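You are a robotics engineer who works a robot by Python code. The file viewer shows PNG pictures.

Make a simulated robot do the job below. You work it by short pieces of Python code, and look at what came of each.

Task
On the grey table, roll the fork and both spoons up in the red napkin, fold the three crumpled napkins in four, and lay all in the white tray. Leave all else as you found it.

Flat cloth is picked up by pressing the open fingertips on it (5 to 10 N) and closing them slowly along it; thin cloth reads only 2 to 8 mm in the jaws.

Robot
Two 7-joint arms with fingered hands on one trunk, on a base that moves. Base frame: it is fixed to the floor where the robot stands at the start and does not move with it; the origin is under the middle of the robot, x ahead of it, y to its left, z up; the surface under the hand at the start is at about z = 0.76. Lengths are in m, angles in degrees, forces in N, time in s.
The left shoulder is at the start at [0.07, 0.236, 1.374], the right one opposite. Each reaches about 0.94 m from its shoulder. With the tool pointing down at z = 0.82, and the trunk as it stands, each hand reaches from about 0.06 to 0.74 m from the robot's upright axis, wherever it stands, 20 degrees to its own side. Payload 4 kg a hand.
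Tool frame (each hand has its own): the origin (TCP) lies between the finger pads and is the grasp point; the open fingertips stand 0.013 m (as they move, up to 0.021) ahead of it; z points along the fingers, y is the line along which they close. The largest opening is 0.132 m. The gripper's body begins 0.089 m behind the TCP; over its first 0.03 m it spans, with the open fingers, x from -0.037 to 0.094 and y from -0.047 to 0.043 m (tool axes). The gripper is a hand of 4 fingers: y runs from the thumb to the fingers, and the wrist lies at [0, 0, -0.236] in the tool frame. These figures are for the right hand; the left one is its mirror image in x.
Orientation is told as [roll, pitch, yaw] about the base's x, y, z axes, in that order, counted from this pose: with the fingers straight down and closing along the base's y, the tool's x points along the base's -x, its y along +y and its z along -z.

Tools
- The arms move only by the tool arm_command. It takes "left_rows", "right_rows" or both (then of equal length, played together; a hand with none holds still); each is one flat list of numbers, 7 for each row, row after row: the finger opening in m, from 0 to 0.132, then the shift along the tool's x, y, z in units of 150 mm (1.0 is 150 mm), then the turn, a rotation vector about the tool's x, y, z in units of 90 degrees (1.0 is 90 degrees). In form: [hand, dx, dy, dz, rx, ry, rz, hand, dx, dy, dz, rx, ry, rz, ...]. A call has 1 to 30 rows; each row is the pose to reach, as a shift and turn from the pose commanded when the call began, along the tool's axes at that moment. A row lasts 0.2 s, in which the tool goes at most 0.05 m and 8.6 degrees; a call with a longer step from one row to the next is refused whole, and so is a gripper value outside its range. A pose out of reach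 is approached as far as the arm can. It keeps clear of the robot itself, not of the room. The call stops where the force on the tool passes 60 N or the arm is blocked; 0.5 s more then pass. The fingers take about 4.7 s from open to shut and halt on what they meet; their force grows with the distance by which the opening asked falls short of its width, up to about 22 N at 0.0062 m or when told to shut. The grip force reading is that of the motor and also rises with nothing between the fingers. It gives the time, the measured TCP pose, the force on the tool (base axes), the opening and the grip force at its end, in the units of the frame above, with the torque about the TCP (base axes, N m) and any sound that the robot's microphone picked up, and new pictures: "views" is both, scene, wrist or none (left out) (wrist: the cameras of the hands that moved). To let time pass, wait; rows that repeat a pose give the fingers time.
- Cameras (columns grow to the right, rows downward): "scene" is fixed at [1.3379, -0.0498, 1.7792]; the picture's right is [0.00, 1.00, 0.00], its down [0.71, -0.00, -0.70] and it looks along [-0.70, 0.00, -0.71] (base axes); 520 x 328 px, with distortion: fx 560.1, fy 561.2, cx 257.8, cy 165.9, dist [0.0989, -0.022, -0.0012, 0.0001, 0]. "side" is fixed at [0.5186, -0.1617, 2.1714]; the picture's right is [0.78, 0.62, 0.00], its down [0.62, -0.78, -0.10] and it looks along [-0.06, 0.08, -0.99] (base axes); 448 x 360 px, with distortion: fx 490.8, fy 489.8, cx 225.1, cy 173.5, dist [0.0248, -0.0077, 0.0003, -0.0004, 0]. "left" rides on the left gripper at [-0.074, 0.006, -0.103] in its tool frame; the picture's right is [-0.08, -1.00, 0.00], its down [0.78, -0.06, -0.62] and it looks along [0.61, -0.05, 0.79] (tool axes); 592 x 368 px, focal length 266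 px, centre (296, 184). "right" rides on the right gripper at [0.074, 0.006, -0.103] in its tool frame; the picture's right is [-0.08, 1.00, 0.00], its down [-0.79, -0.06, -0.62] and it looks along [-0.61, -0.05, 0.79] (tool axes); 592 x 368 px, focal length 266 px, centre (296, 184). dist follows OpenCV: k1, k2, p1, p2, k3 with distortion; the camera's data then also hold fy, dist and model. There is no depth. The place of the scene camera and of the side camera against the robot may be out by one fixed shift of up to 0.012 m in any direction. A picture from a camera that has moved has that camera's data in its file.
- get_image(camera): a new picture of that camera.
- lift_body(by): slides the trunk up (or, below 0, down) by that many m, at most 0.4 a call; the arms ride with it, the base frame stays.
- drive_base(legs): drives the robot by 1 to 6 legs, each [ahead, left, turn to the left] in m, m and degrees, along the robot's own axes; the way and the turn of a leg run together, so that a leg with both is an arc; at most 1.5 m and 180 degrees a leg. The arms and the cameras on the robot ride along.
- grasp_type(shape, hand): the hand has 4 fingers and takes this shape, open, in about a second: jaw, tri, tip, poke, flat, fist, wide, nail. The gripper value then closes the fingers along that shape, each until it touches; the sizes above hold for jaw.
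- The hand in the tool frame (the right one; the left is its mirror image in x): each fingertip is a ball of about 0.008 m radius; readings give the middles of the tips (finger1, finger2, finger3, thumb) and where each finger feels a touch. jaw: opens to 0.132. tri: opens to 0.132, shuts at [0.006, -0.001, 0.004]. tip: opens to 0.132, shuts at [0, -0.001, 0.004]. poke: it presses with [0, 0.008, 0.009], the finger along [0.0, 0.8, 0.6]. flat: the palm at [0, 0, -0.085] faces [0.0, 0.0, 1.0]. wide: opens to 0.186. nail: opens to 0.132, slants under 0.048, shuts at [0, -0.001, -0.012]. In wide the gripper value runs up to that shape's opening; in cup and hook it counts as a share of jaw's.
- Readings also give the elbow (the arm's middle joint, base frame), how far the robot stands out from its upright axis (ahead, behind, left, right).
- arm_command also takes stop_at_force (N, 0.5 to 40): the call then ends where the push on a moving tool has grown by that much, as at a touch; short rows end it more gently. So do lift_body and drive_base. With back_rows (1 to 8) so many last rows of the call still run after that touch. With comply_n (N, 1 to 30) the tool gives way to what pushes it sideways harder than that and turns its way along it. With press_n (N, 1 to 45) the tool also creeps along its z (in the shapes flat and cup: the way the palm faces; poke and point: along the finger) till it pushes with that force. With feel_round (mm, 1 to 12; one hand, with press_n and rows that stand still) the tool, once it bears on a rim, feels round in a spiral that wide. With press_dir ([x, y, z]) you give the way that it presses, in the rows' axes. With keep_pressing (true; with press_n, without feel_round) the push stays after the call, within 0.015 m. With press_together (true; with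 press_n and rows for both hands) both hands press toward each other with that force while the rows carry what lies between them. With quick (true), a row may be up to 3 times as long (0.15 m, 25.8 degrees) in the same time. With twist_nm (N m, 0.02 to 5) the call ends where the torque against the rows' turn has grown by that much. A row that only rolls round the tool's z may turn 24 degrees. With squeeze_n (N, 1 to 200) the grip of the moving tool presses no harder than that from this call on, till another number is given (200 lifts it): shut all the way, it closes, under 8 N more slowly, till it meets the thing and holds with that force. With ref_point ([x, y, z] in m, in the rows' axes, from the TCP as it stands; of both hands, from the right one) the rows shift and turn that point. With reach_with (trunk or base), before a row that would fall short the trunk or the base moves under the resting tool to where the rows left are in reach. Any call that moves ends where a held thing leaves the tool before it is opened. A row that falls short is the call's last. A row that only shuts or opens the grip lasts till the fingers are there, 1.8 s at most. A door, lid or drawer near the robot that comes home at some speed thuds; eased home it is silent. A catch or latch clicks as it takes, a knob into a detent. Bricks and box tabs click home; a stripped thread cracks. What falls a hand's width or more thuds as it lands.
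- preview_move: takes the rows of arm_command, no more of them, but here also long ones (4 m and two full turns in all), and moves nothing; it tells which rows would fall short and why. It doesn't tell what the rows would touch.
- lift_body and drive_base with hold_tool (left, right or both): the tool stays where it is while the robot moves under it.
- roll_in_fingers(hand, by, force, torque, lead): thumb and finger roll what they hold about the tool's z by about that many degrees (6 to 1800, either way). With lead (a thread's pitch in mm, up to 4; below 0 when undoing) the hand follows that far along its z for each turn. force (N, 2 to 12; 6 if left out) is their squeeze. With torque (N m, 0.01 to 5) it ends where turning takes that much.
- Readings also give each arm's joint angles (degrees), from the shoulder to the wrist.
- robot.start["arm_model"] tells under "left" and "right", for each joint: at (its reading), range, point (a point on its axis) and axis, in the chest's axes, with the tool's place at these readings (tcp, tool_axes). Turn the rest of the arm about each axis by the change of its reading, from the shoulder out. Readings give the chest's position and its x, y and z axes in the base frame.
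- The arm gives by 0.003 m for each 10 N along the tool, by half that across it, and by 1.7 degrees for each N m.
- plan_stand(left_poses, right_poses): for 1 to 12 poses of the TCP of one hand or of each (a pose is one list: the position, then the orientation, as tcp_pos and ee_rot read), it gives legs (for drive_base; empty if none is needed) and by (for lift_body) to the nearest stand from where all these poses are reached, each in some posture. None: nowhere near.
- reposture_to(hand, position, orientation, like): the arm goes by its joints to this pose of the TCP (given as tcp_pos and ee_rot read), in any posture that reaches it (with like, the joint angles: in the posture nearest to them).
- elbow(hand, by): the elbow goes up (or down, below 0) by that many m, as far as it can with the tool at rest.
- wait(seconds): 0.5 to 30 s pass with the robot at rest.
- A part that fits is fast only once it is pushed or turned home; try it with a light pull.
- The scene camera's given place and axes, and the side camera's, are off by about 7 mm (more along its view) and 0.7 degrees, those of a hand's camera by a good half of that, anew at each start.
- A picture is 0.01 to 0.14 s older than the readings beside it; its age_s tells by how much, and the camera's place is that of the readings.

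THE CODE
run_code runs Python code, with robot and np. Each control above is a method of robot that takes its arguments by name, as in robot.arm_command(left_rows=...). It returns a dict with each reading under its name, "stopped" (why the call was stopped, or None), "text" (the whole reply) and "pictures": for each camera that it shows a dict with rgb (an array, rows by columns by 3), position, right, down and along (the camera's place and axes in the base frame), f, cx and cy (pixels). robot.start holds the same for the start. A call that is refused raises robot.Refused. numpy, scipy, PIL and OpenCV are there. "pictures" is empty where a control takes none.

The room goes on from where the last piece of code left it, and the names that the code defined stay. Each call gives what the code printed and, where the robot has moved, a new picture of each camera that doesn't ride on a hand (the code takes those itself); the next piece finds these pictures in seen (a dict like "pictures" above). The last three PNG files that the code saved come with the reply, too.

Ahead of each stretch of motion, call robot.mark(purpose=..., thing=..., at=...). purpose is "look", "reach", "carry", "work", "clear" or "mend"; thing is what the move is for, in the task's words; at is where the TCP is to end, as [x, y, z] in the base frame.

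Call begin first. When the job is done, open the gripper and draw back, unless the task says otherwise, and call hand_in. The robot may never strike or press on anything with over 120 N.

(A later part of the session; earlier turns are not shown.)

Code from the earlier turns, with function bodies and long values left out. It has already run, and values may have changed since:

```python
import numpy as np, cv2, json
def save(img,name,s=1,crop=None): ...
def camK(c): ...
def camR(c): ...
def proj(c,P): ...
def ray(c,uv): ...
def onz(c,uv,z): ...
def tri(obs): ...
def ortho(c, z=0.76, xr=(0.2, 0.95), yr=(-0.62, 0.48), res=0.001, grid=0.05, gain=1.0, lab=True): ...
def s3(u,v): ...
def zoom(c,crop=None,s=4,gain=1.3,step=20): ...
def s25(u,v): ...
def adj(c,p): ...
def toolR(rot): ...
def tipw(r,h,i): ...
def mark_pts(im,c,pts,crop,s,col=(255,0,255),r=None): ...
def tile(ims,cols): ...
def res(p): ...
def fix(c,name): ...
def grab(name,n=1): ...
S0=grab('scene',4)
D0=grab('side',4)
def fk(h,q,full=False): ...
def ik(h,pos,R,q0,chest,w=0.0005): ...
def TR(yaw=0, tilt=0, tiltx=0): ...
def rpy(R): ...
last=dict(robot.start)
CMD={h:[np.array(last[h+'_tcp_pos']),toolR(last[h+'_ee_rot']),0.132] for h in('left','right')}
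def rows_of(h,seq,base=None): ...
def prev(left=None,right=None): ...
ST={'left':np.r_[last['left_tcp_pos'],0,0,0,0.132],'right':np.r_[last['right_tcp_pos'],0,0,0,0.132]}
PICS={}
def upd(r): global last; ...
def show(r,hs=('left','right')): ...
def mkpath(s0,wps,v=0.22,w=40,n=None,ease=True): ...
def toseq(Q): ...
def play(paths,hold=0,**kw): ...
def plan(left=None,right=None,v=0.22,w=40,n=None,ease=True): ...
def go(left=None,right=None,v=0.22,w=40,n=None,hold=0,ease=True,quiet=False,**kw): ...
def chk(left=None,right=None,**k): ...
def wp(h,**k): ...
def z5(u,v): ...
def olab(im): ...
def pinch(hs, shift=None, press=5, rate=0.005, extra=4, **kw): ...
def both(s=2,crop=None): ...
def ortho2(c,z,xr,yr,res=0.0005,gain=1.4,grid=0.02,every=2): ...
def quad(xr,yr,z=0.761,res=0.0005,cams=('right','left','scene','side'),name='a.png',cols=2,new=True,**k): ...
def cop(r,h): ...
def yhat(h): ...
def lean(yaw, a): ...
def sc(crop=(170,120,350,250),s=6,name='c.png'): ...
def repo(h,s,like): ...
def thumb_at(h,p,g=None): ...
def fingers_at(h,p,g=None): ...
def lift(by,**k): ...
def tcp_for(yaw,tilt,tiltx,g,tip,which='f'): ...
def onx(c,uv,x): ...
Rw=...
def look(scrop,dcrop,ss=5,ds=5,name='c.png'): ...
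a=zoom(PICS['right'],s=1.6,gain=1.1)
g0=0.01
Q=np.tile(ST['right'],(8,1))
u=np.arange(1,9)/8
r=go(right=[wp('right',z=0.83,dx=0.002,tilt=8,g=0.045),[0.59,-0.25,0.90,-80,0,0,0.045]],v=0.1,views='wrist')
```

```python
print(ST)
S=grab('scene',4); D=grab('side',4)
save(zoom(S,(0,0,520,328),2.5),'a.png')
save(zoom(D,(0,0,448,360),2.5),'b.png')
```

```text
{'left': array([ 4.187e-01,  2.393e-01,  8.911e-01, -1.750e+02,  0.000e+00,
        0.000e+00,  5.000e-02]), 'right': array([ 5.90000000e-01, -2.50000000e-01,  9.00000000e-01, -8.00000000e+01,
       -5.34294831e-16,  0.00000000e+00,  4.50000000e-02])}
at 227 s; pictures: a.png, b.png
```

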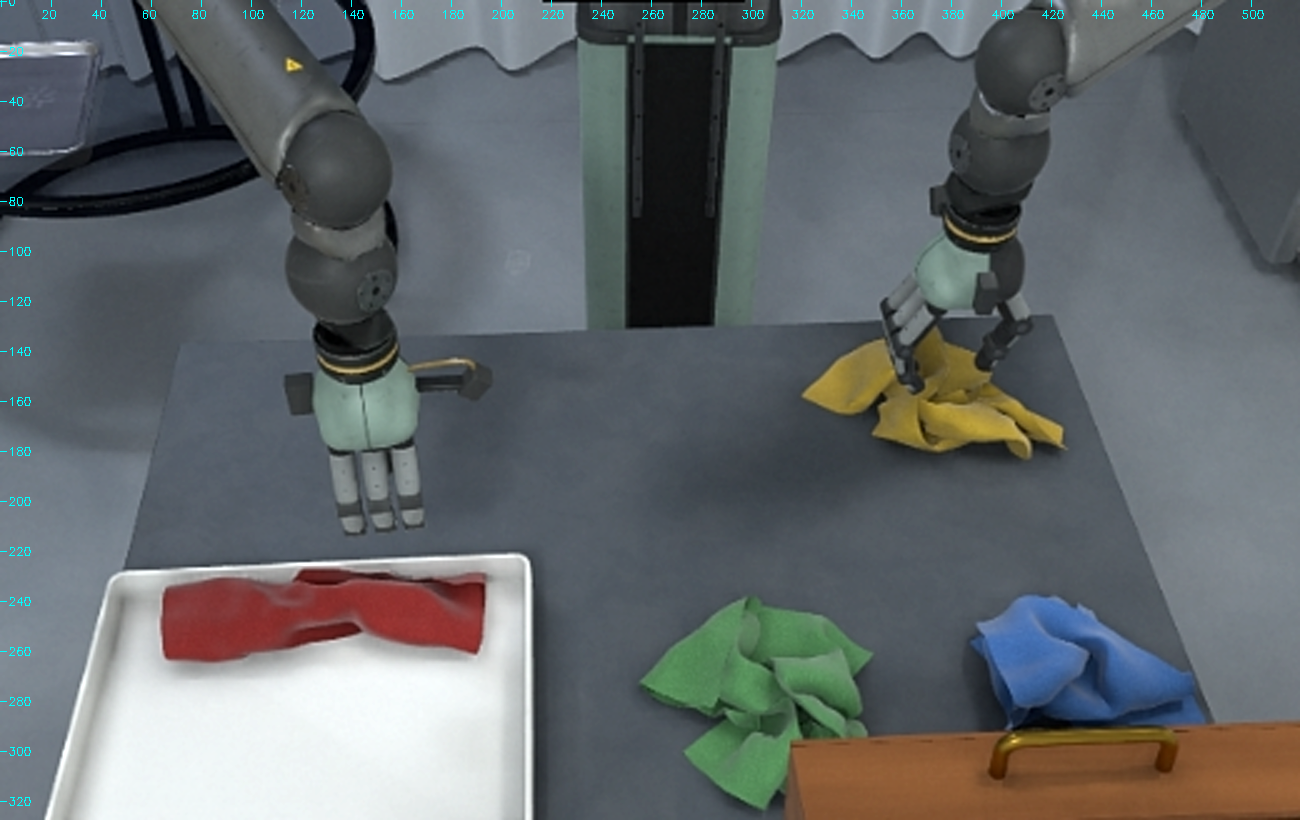

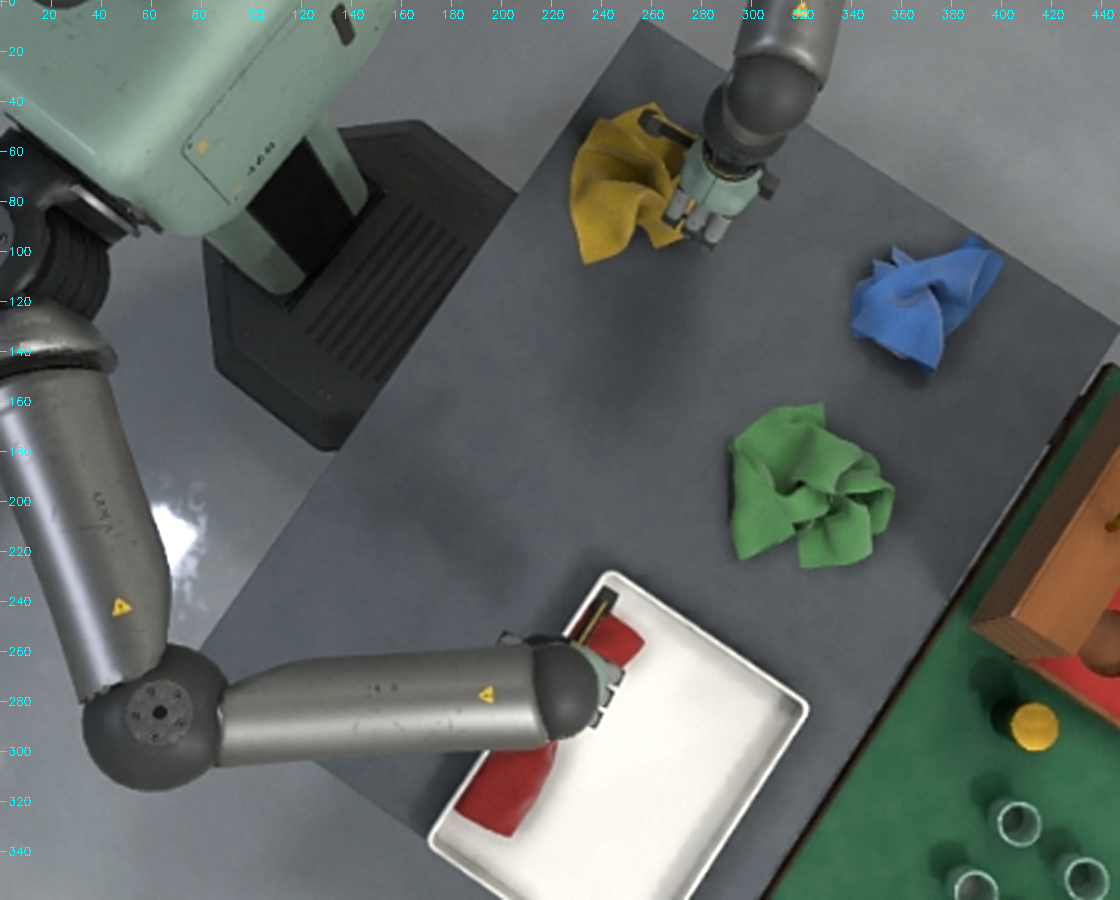

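```python
PICS['left']=grab('left',3); PICS['right']=grab('right',3); PICS['scene']=grab('scene',4); PICS['side']=grab('side',4)
both()
save(zoom(PICS['scene'],(310,120,440,200),9,1.5,10),'b.png')
save(zoom(D0,(215,15,325,120),9,1.5,10),'c.png')
```

```text
at 227 s; pictures: a.png, b.png, c.png
```

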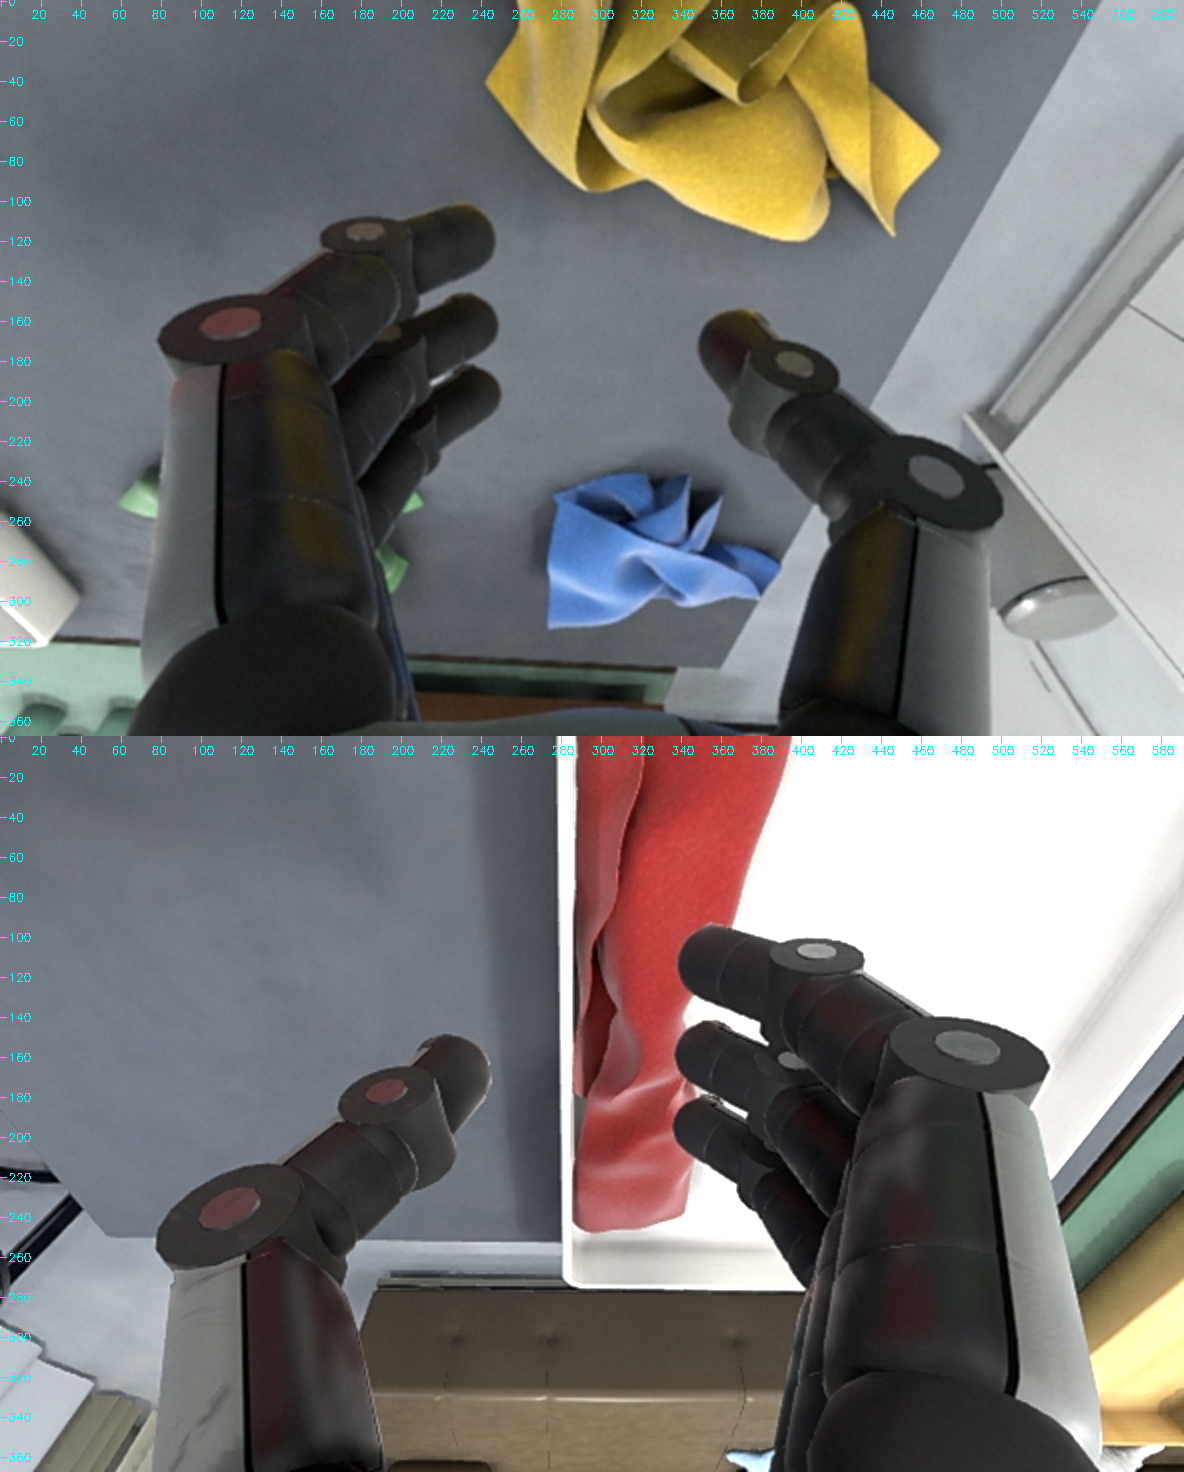

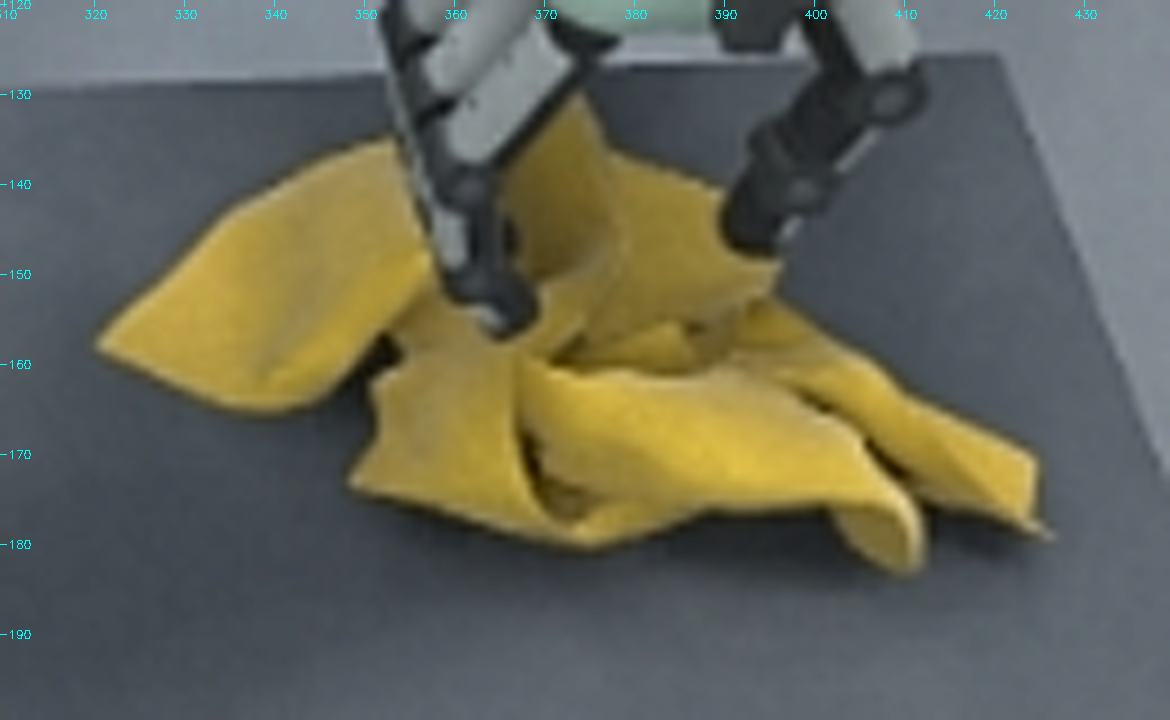

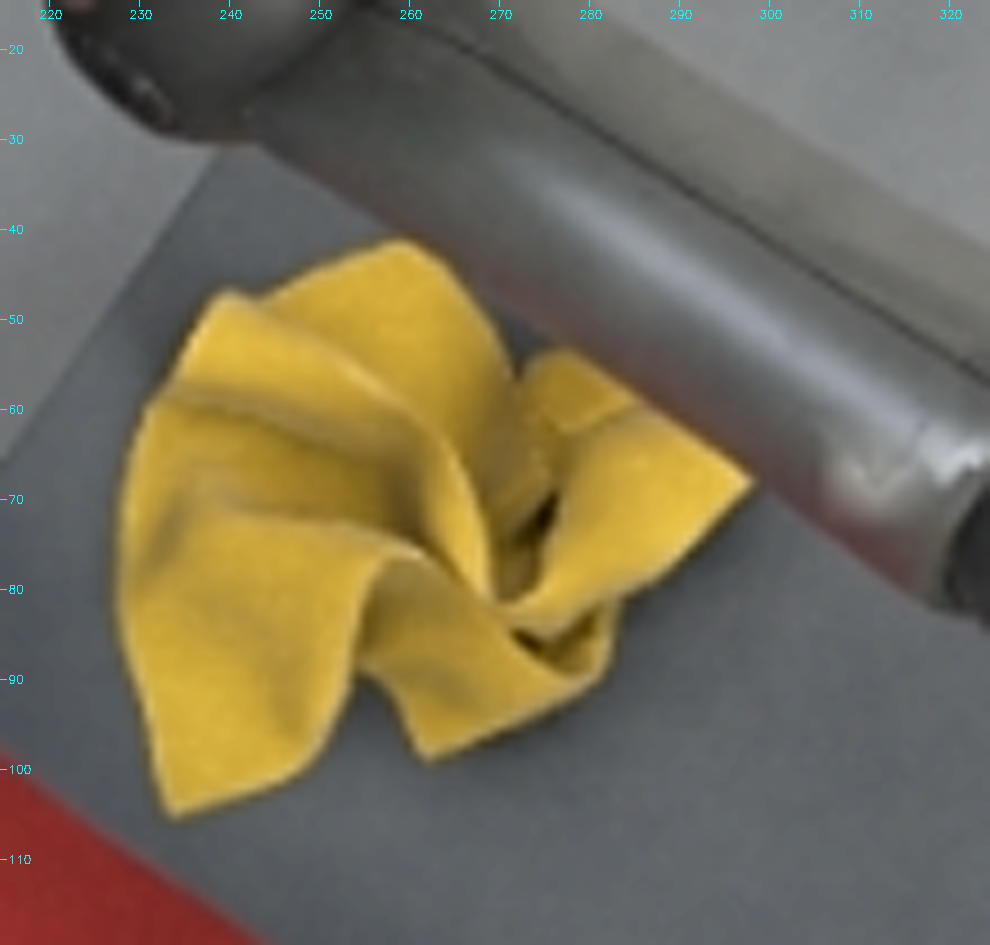

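```python
save(tile([ortho2(S0,0.765,(0.2,0.46),(0.08,0.42),0.0005),ortho2(D0,0.765,(0.2,0.46),(0.08,0.42),0.0005),ortho2(PICS['scene'],0.765,(0.2,0.46),(0.08,0.42),0.0005),ortho2(PICS['left'],0.765,(0.2,0.46),(0.08,0.42),0.0005,gain=1.0)],2),'a.png')
print(tri([(PICS['scene'],(396,149.5)),(D0,(259,41.5))]))
print(tri([(PICS['scene'],(320.3,158)),(D0,(233.5,105))]))
print(tri([(PICS['scene'],(348.5,173)),(D0,(262,98.5)),(PICS['left'],(243,40))]))
print(tri([(PICS['scene'],(424.5,170.5)),(PICS['left'],(469,75))]))
print(tri([(PICS['scene'],(426,178.5)),(PICS['left'],(446,117))]))
print(last['text'])
print({k:v for k,v in last.items() if 'stand' in k or 'out' in k or 'base' in k})
```

```text
(array([0.2699767 , 0.32954549, 0.73121728]), [0.00038716086653363174, 0.00038716086653351833])
(array([0.33252572, 0.12227522, 0.75952559]), [0.0005852479224815126, 0.0005852479224814707])
(array([0.38870841, 0.18924215, 0.76349982]), [0.00249641577068347, 0.0020996831899841284, 0.004154770809045059])
(array([0.38511305, 0.37218731, 0.77253197]), [0.0009282801729056026, 0.0009282801729057096])
(array([0.41870429, 0.36728836, 0.77985244]), [0.0008963461111184706, 0.0008963461111185651])
time_s: 226.9
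left_tcp_pos: [0.4193, 0.2385, 0.8906]
left_ee_rot: [-0.1, 0.1, -175.0]
left_contact_force: [-0.5, -0.5, 0.0]
left_ft_torque: [0.09, -0.07, 0.01]
left_grip_width: 0.0496
left_gripper_force: 0.0
left_shape: jaw
left_fingertips: [[-0.023, 0.0331, 0.0057], [-0.0003, 0.033, 0.0046], [0.0233, 0.0331, 0.0054], [0.0001, -0.035, 0.0044]]
left_joint angles: [99.2, 49.6, -117.3, 122.9, -69.7, -6.1, 76.0]
left_elbow: [0.3159, 0.482, 1.3069]
right_tcp_pos: [0.5888, -0.2503, 0.9]
right_ee_rot: [0.2, 0.0, -80.0]
right_contact_force: [0.0, 0.2, 0.2]
right_ft_torque: [-0.04, 0.0, 0.01]
right_grip_width: 0.0429
right_gripper_force: 0.1
right_shape: jaw
right_fingertips: [[0.0229, 0.0298, 0.0057], [0.0006, 0.0298, 0.0058], [-0.0233, 0.0298, 0.0057], [-0.0001, -0.0324, 0.0045]]
right_joint angles: [96.4, 35.6, -113.4, 84.0, -70.8, 6.9, 128.6]
right_elbow: [0.369, -0.4139, 1.3031]
right joints allow a turn about the tool's z of: [50.0, -310.0]
trunk travel left (down, up): [-0.765, 0.175]
robot x, y, heading: [-0.003, 0.0012, 0.2]
stands out: [0.66, 0.29, 0.56, 0.5]
chest position: [0.0048, 0.0001, 1.2817]
chest axes: [[1.0, 0.0, -0.0039], [0.0, 1.0, -0.0002], [0.0039, 0.0002, 1.0]]
{'stands out': [0.66, 0.29, 0.56, 0.5], "right joints allow a turn about the tool's z of": [50.0, -310.0], "left joints allow a turn about the tool's z of": [250.0, -100.0]}
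at 227 s; pictures: a.png
```

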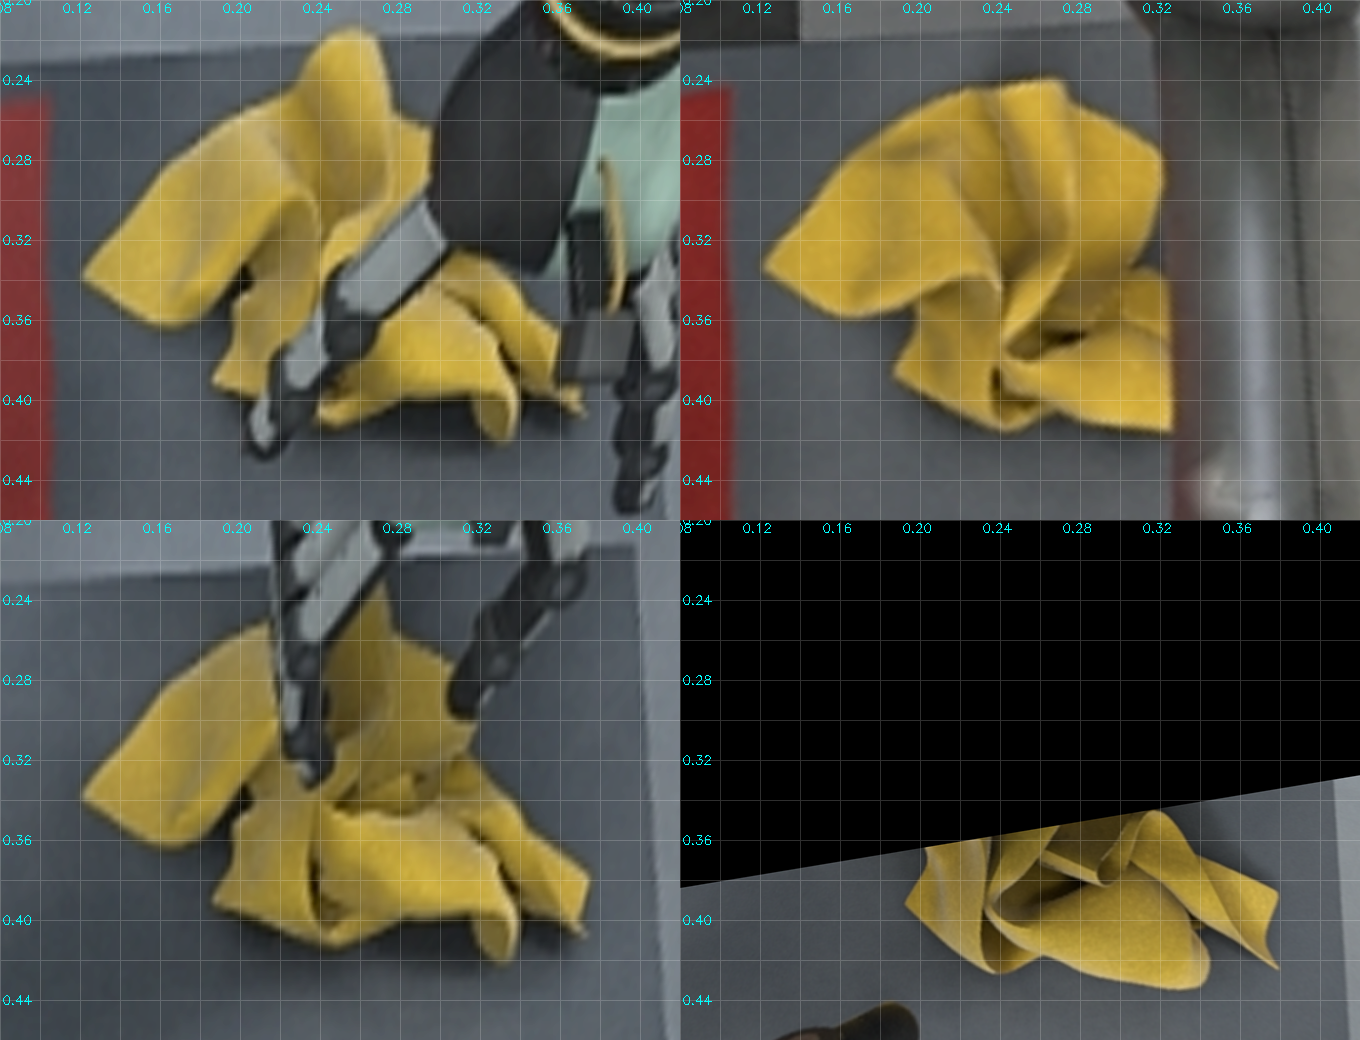

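```python
def pv(L=None,R=None):
    kw={}
    if L is not None: kw['left']=toseq(np.array(L,float))
    if R is not None: kw['right']=toseq(np.array(R,float))
    r=prev(**kw); print([l for l in r['text'].split('\n') if 'fingertips' not in l]); return r
for d in (0.13,0.12,0.11,0.10,0.09):
    print(d); pv([[0.42,0.1,0.88,-230,0,0,0.045],[0.42,0.0,0.85,-270,0,0,0.045],[0.42,-0.1+d/2,0.78,-270,0,0,0.045]],[[0.5,-0.25,0.9,0,0,0,0.045],[0.42,-0.22,0.85,90,0,0,0.045],[0.42,-0.1-d/2,0.78,90,0,0,0.045]])
```

```text
0.13
['every row is in reach']
0.12
['every row is in reach']
0.11
['every row is in reach']
0.1
['every row is in reach']
0.09
['every row is in reach']
at 227 s; pictures: scene, side
```

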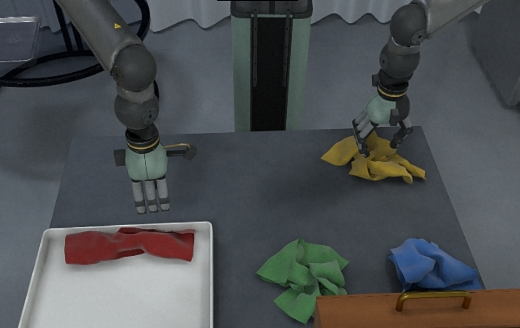

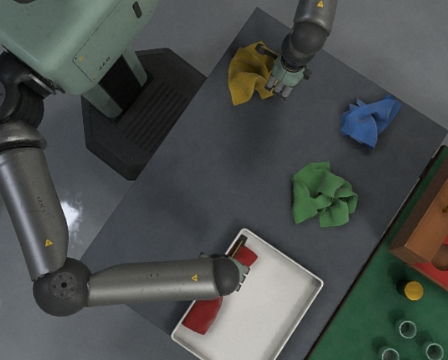

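```python
for d in (0.08,0.06,0.03,0.0):
    print(d); pv([[0.42,0.1,0.88,-230,0,0,0.045],[0.42,0.0,0.85,-270,0,0,0.045],[0.42,-0.1+d/2,0.78,-270,0,0,0.045]],[[0.5,-0.25,0.9,0,0,0,0.045],[0.42,-0.22,0.85,90,0,0,0.045],[0.42,-0.1-d/2,0.78,90,0,0,0.045]])
tA=tcp_for(18,0,0,0.045,[0.334,0.137,0.77],'t'); print(tA)
Rw=[[0.45,-0.02,0.90,-20,0,0,0.045],[tA[0],tA[1],0.85,18,0,0,0.045]]
Lw=[[0.43,0.34,0.93,-230,0,0,0.045],[0.43,0.37,0.94,-270,0,0,0.045]]
chk(Lw,Rw)
```

```text
0.08
['every row is in reach']
0.06
['left hand would fall short: row 3 (row 3: the arm would meet the other arm; short by 0.018 m and 0.0 degrees; another posture of the arm reaches the last pose; with reach_with the robot looks for a place from which the rows are in reach)', 'right hand would fall short: row 3 (row 3: the arm would meet the other arm; short by 0.009 m and 0.0 degrees; another posture of the arm reaches the last pose; with reach_with the robot looks for a place from which the rows are in reach)']
0.03
['left hand would fall short: row 3 (row 3: the arm would meet the other arm; short by 0.031 m and 0.0 degrees; another posture of the arm reaches the last pose; with reach_with the robot looks for a place from which the rows are in reach)', 'right hand would fall short: row 3 (row 3: the arm would meet the other arm; short by 0.031 m and 0.0 degrees; another posture of the arm reaches the last pose; with reach_with the robot looks for a place from which the rows are in reach)']
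0.0
['left hand would fall short: row 3 (row 3: the arm would meet the other arm; short by 0.048 m and 0.0 degrees; another posture of the arm reaches the last pose; with reach_with the robot looks for a place from which the rows are in reach)', 'right hand would fall short: row 3 (row 3: the arm would meet the other arm; short by 0.036 m and 0.0 degrees; another posture of the arm reaches the last pose; with reach_with the robot looks for a place from which the rows are in reach)']
[ 0.32395695  0.16790934  0.774      18.          0.          0.
  0.045     ]
15 rows: ['every row is in reach']
at 227 s; pictures: scene, side
```

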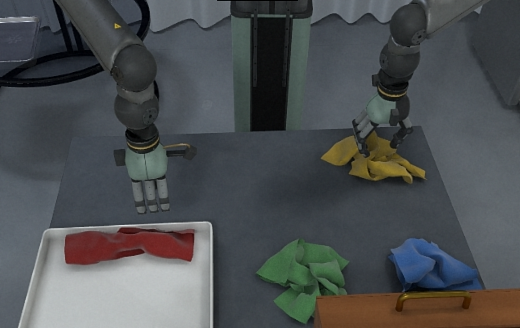

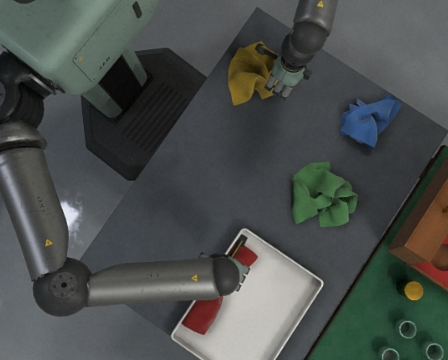

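```python
robot.mark(purpose='reach',thing='yellow napkin',at=[0.324,0.168,0.78])
Rw=[[0.45,-0.03,0.90,-20,0,0,0.045],[tA[0],tA[1]-0.005,0.85,18,0,0,0.045]]
Lw=[[0.38,0.31,0.92,-225,0,0,0.045],[0.34,0.335,0.93,-270,0,0,0.045]]
r=go(Lw,Rw,views='wrist')
both()
quad((0.2,0.46),(0.08,0.42),0.765,name='b.png',gain=1.1)
```

```text
t 231.0 stopped: None
  left [0.3403, 0.336, 0.9299] [0.1, 0.1, 90.2] F [-0.3, -0.5, 0.0] w 0.0456 gf 0.0 q [110.1, 74.4, -122.2, 137.0, -77.4, -5.8, -29.3]
  right [0.3249, 0.1633, 0.8514] [-0.1, 0.1, 18.0] F [0.0, 0.2, 0.2] w 0.0429 gf 0.1 q [90.5, -19.8, -112.6, 91.6, -67.3, -0.2, 93.2]
   {"left joints allow a turn about the tool's z of": [140.0, -200.0], "right joints allow a turn about the tool's z of": [80.0, -270.0]}
at 231 s; pictures: scene, side, a.png, b.png
```

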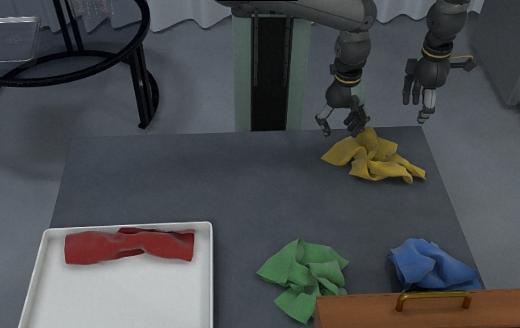

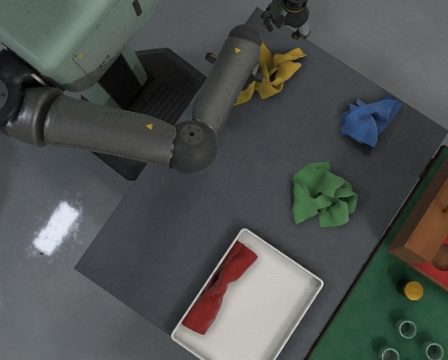

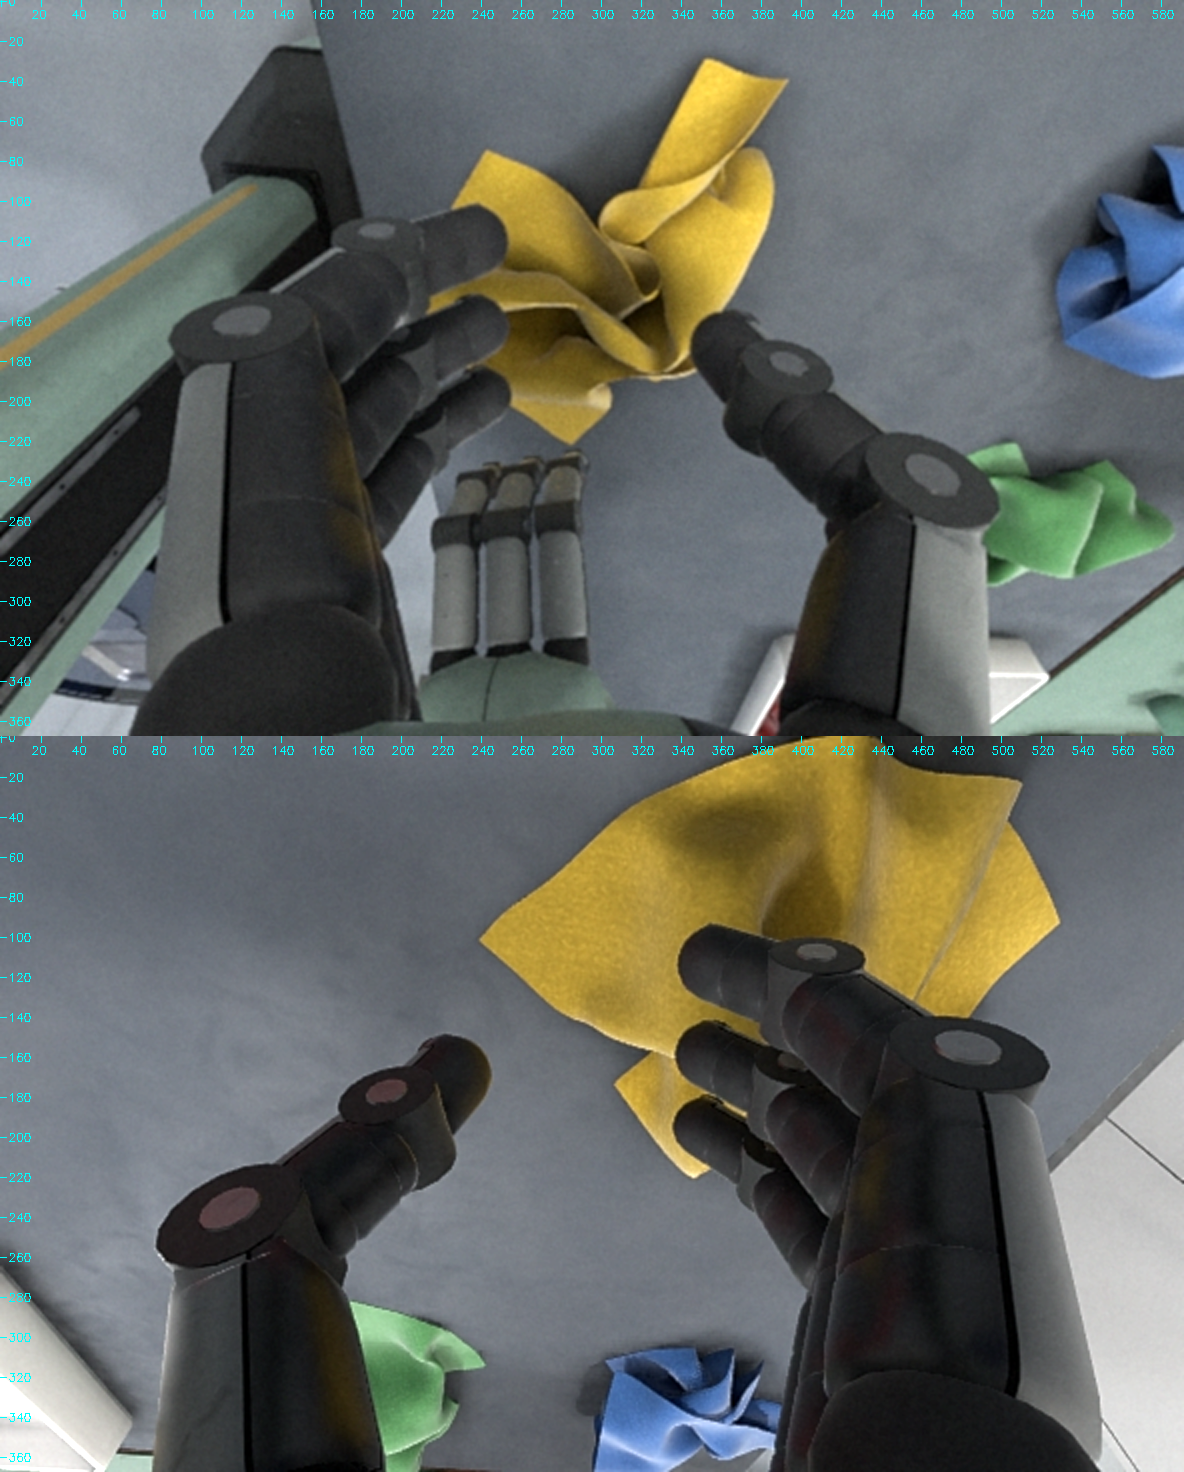

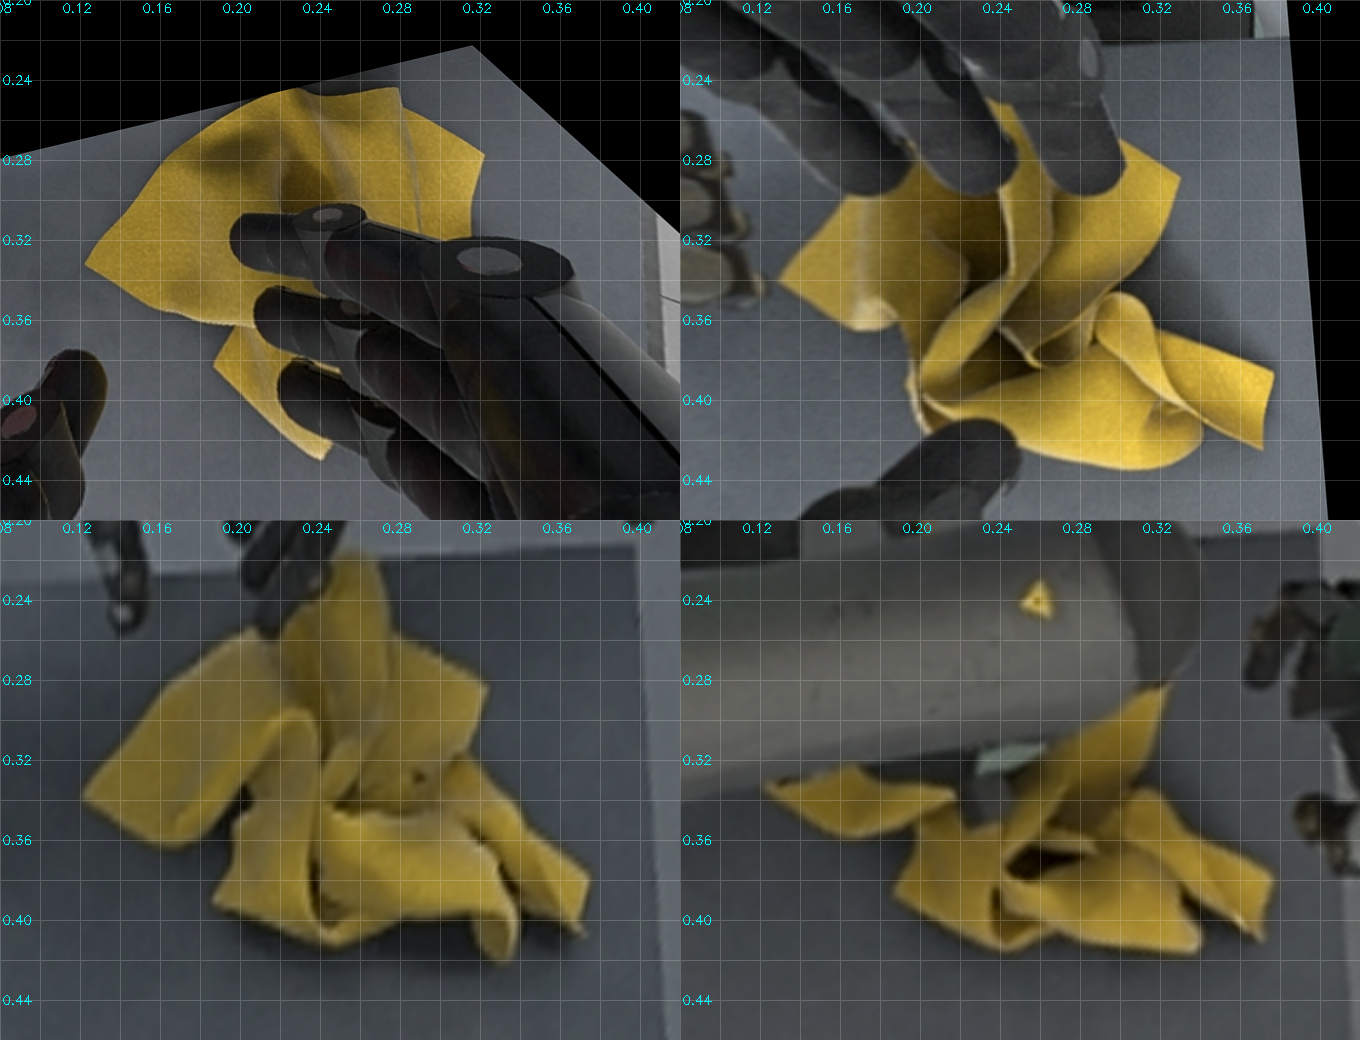

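```python
A=onz(PICS['right'],(239,102),0.763)[0]; G=onz(PICS['left'],(243,75),0.763)[0]; print(A,G,onz(PICS['right'],(529,93),0.763))
def udir(yaw): return np.array([-np.sin(np.radians(yaw)),np.cos(np.radians(yaw))])
def corner_pose(c,yaw,inset=0.015,g=0.045,z=0.78,a=1.0):
    y_,t_,tx_=lean(yaw,a)
    s=tcp_for(y_,t_,tx_,g,np.r_[np.array(c[:2])+inset*udir(yaw),0.77],'t'); s[2]=z; return s
def pressdown(hs,n=6,f=6.5,**kw):
    ps={h:np.tile(np.r_[CMD[h][0],ST[h][3:]],(n,1)) for h in hs}
    r=play(ps,press_n=f,**kw); show(r,hs); return r
sA=corner_pose(A,14,0.014,0.043); print(sA)
r=go(right=[sA],v=0.12,quiet=True)
r=pressdown(['right'],6,views='wrist')
print(cop(r,'right'))
save(zoom(PICS['right'],None,2),'a.png')
```

```text
[0.33307672 0.12168402 0.763     ] [0.28833536 0.3291114  0.763     ] [[0.27753213 0.32374042 0.763     ]]
[ 0.32208623  0.16575981  0.78       14.          0.2419219   0.97029573
  0.043     ]
t 234.2 stopped: None
  right [0.3213, 0.1666, 0.7741] [0.9, 0.1, 13.7] F [-0.9, -0.1, 6.0] w 0.0429 gf 0.1 q [77.0, -19.6, -115.9, 82.2, -66.2, -9.4, 88.8]
   {'left_mean force': [-0.16, -0.29, 0.23], 'right_mean force': [0.23, 0.29, 4.05], 'right_touch': [None, None, None, [0.0006, -0.0348, 0.0146]], "right joints allow a turn about the tool's z of": [90.0, -260.0]}
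[ 0.008 -0.029]
at 234 s; pictures: scene, side, a.png
```

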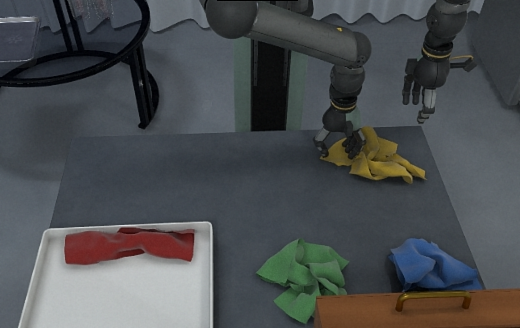

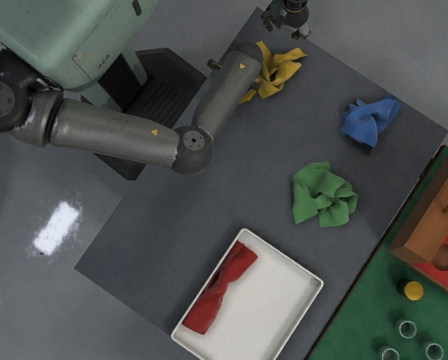

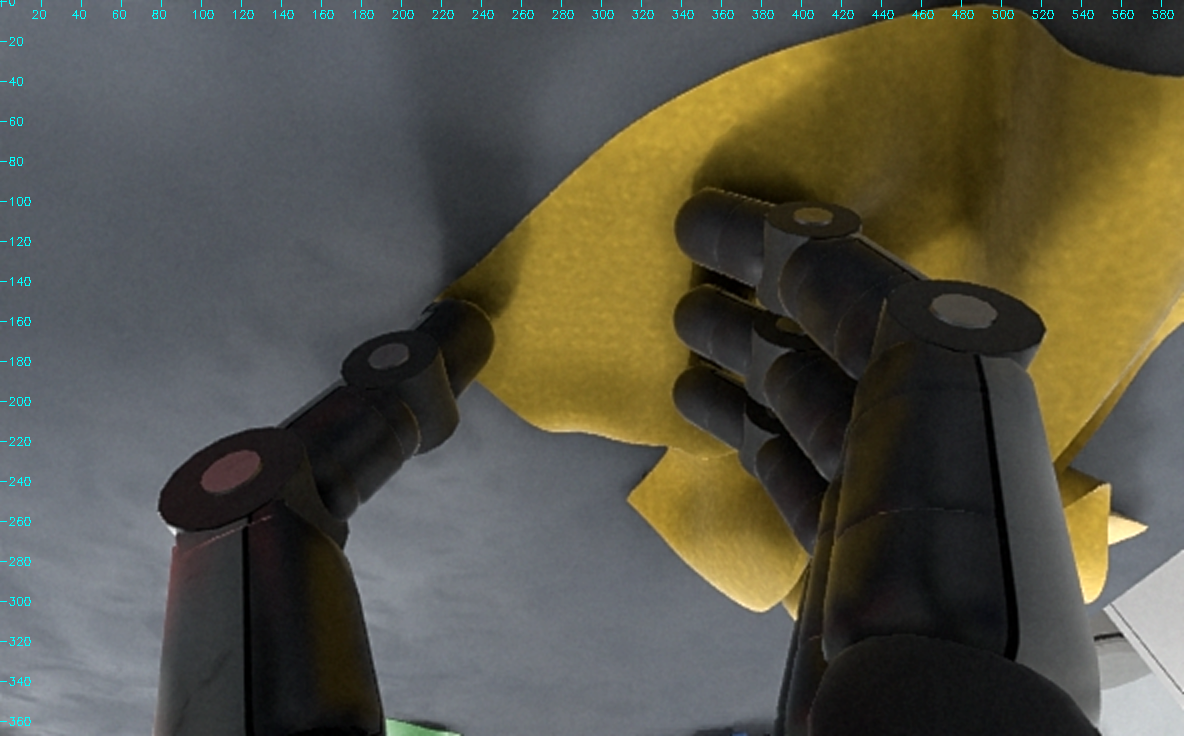

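```python
def pinch2(hs,press=6.5,rate=0.004,extra=4,frac=1.0,a_end=None,**kw):
    # three fingers drag to a thumb that stays (frac=1); frac=0: both move; 
    n=int(np.ceil(max(ST[h][6] for h in hs)/rate)); ps={}
    for h in hs:
        Q=np.tile(ST[h],(n+extra,1)); Q[:,:3]=CMD[h][0]
        u=np.minimum(np.arange(1,n+extra+1)/n,1)
        Q[:,6]=ST[h][6]*(1-u)
        Q[:,:2]+=u[:,None]*(-udir(ST[h][3])*ST[h][6]/2*frac)
        if a_end is not None: Q[:,3:6]=lean(ST[h][3],a_end)
        ps[h]=Q
    r=play(ps,press_n=press,squeeze_n=12,**kw); show(r,hs); return r
r=pinch2(['right'],a_end=0.0,views='wrist')
save(zoom(PICS['right'],None,2),'a.png')
```

```text
t 237.4 stopped: None
  right [0.3263, 0.1463, 0.7724] [0.2, 0.1, 14.2] F [-0.5, 1.6, 5.6] w 0.0045 gf 11.9 q [77.5, -16.9, -116.2, 85.1, -66.3, -10.2, 88.4]
   {'left_mean force': [-0.15, -0.27, 0.2], 'right_mean force': [-0.54, 1.82, 6.91], "right joints allow a turn about the tool's z of": [90.0, -270.0]}
at 237 s; pictures: scene, side, a.png
```

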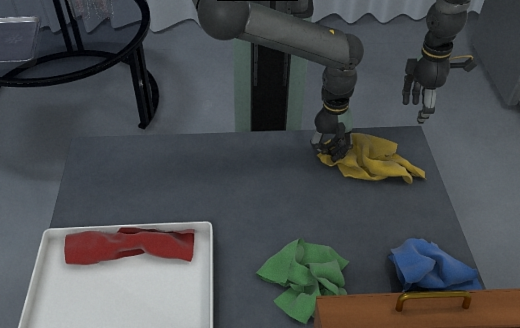

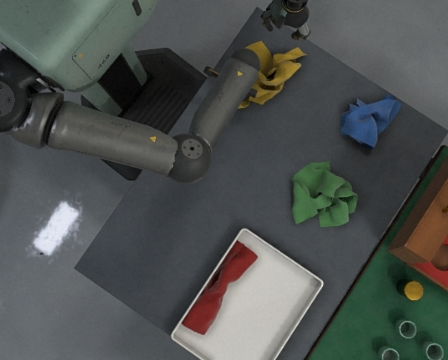

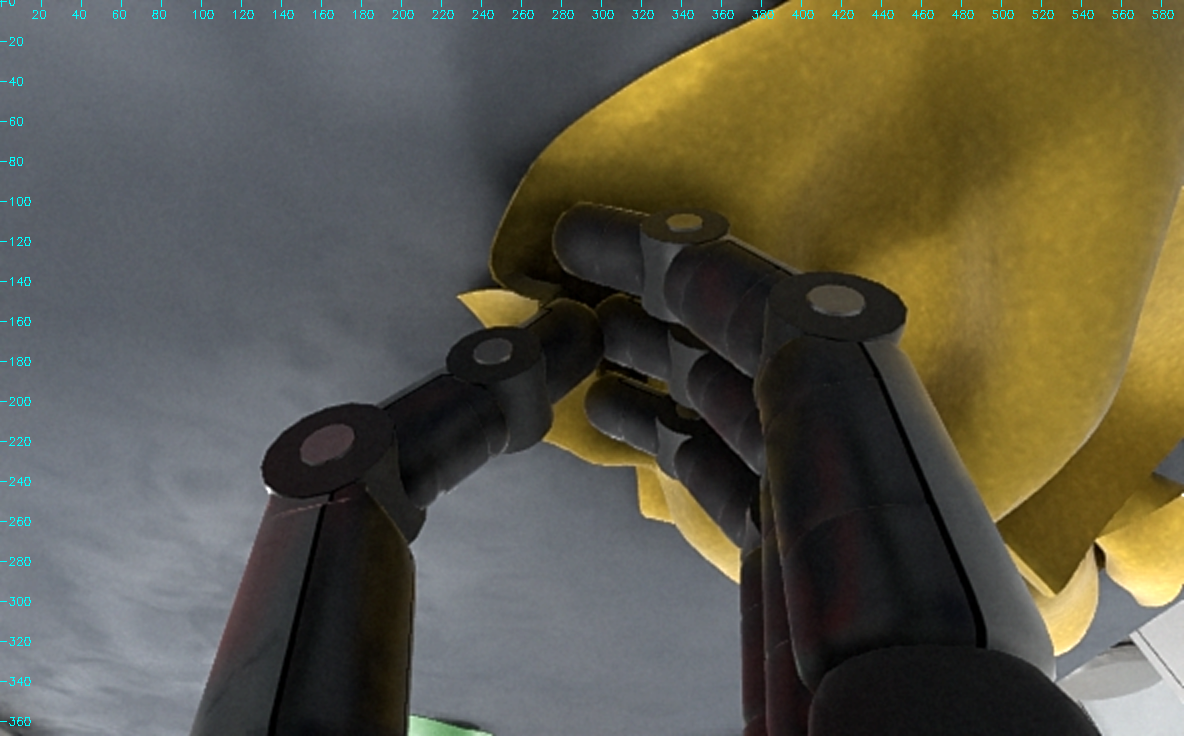

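```python
robot.mark(purpose='work',thing='yellow napkin',at=[0.335,0.10,0.81])
Rw=[wp('right',dz=0.02),wp('right',x=0.335,y=0.105,z=0.81)]
Lw=[[0.31,0.29,0.89,-215,0,0,0.043],[0.30,0.285,0.85,-160,0,0,0.043]]
r=go(Lw,Rw,w=60,views='wrist')
both()
```

```text
Traceback (most recent call last):
  File "code86", line 4, in <module>
    r=go(Lw,Rw,w=60,views='wrist')
  File "code9", line 58, in go
    r=play(ps,hold,**kw)
  File "code9", line 46, in play
    r=upd(robot.arm_command(**k))
          ~~~~~~~~~~~~~~~~~^^^^^
Refused: row 3 steps farther than a row can; nothing moved
at 237 s; pictures: scene, side
```

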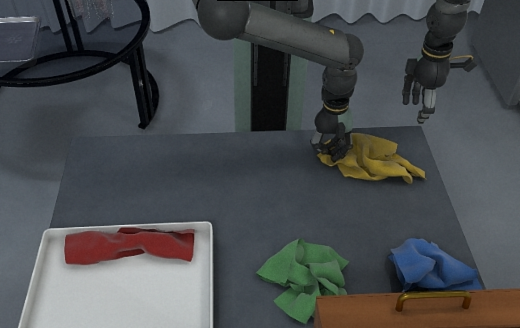

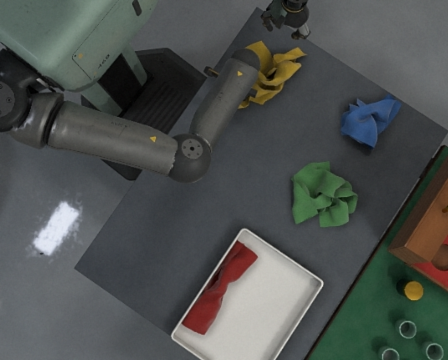

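```python
r=go(Lw,Rw,w=40,views='wrist')
both()
```

```text
t 239.0 stopped: stopped in row 6 (right hand): the held thing left the tool; the commanded pose is now the measured one
  left [0.3177, 0.3002, 0.9056] [-0.1, 0.1, 123.6] F [0.1, -0.2, 0.2] w 0.0435 gf 0.0 q [104.8, 68.3, -124.2, 141.0, -72.7, -12.5, 12.8]
  right [0.3269, 0.1457, 0.7846] [0.0, -0.3, 13.7] F [-0.1, 0.2, 0.4] w 0.0 gf 12.0 q [78.5, -16.7, -115.0, 86.8, -67.7, -10.3, 90.2]
   {"left joints allow a turn about the tool's z of": [180.0, -160.0], "right joints allow a turn about the tool's z of": [90.0, -270.0], 'stopped in row 6 (right hand)': 'the held thing left the tool; the commanded pose is now the measured one'}
at 239 s; pictures: scene, side, a.png
```

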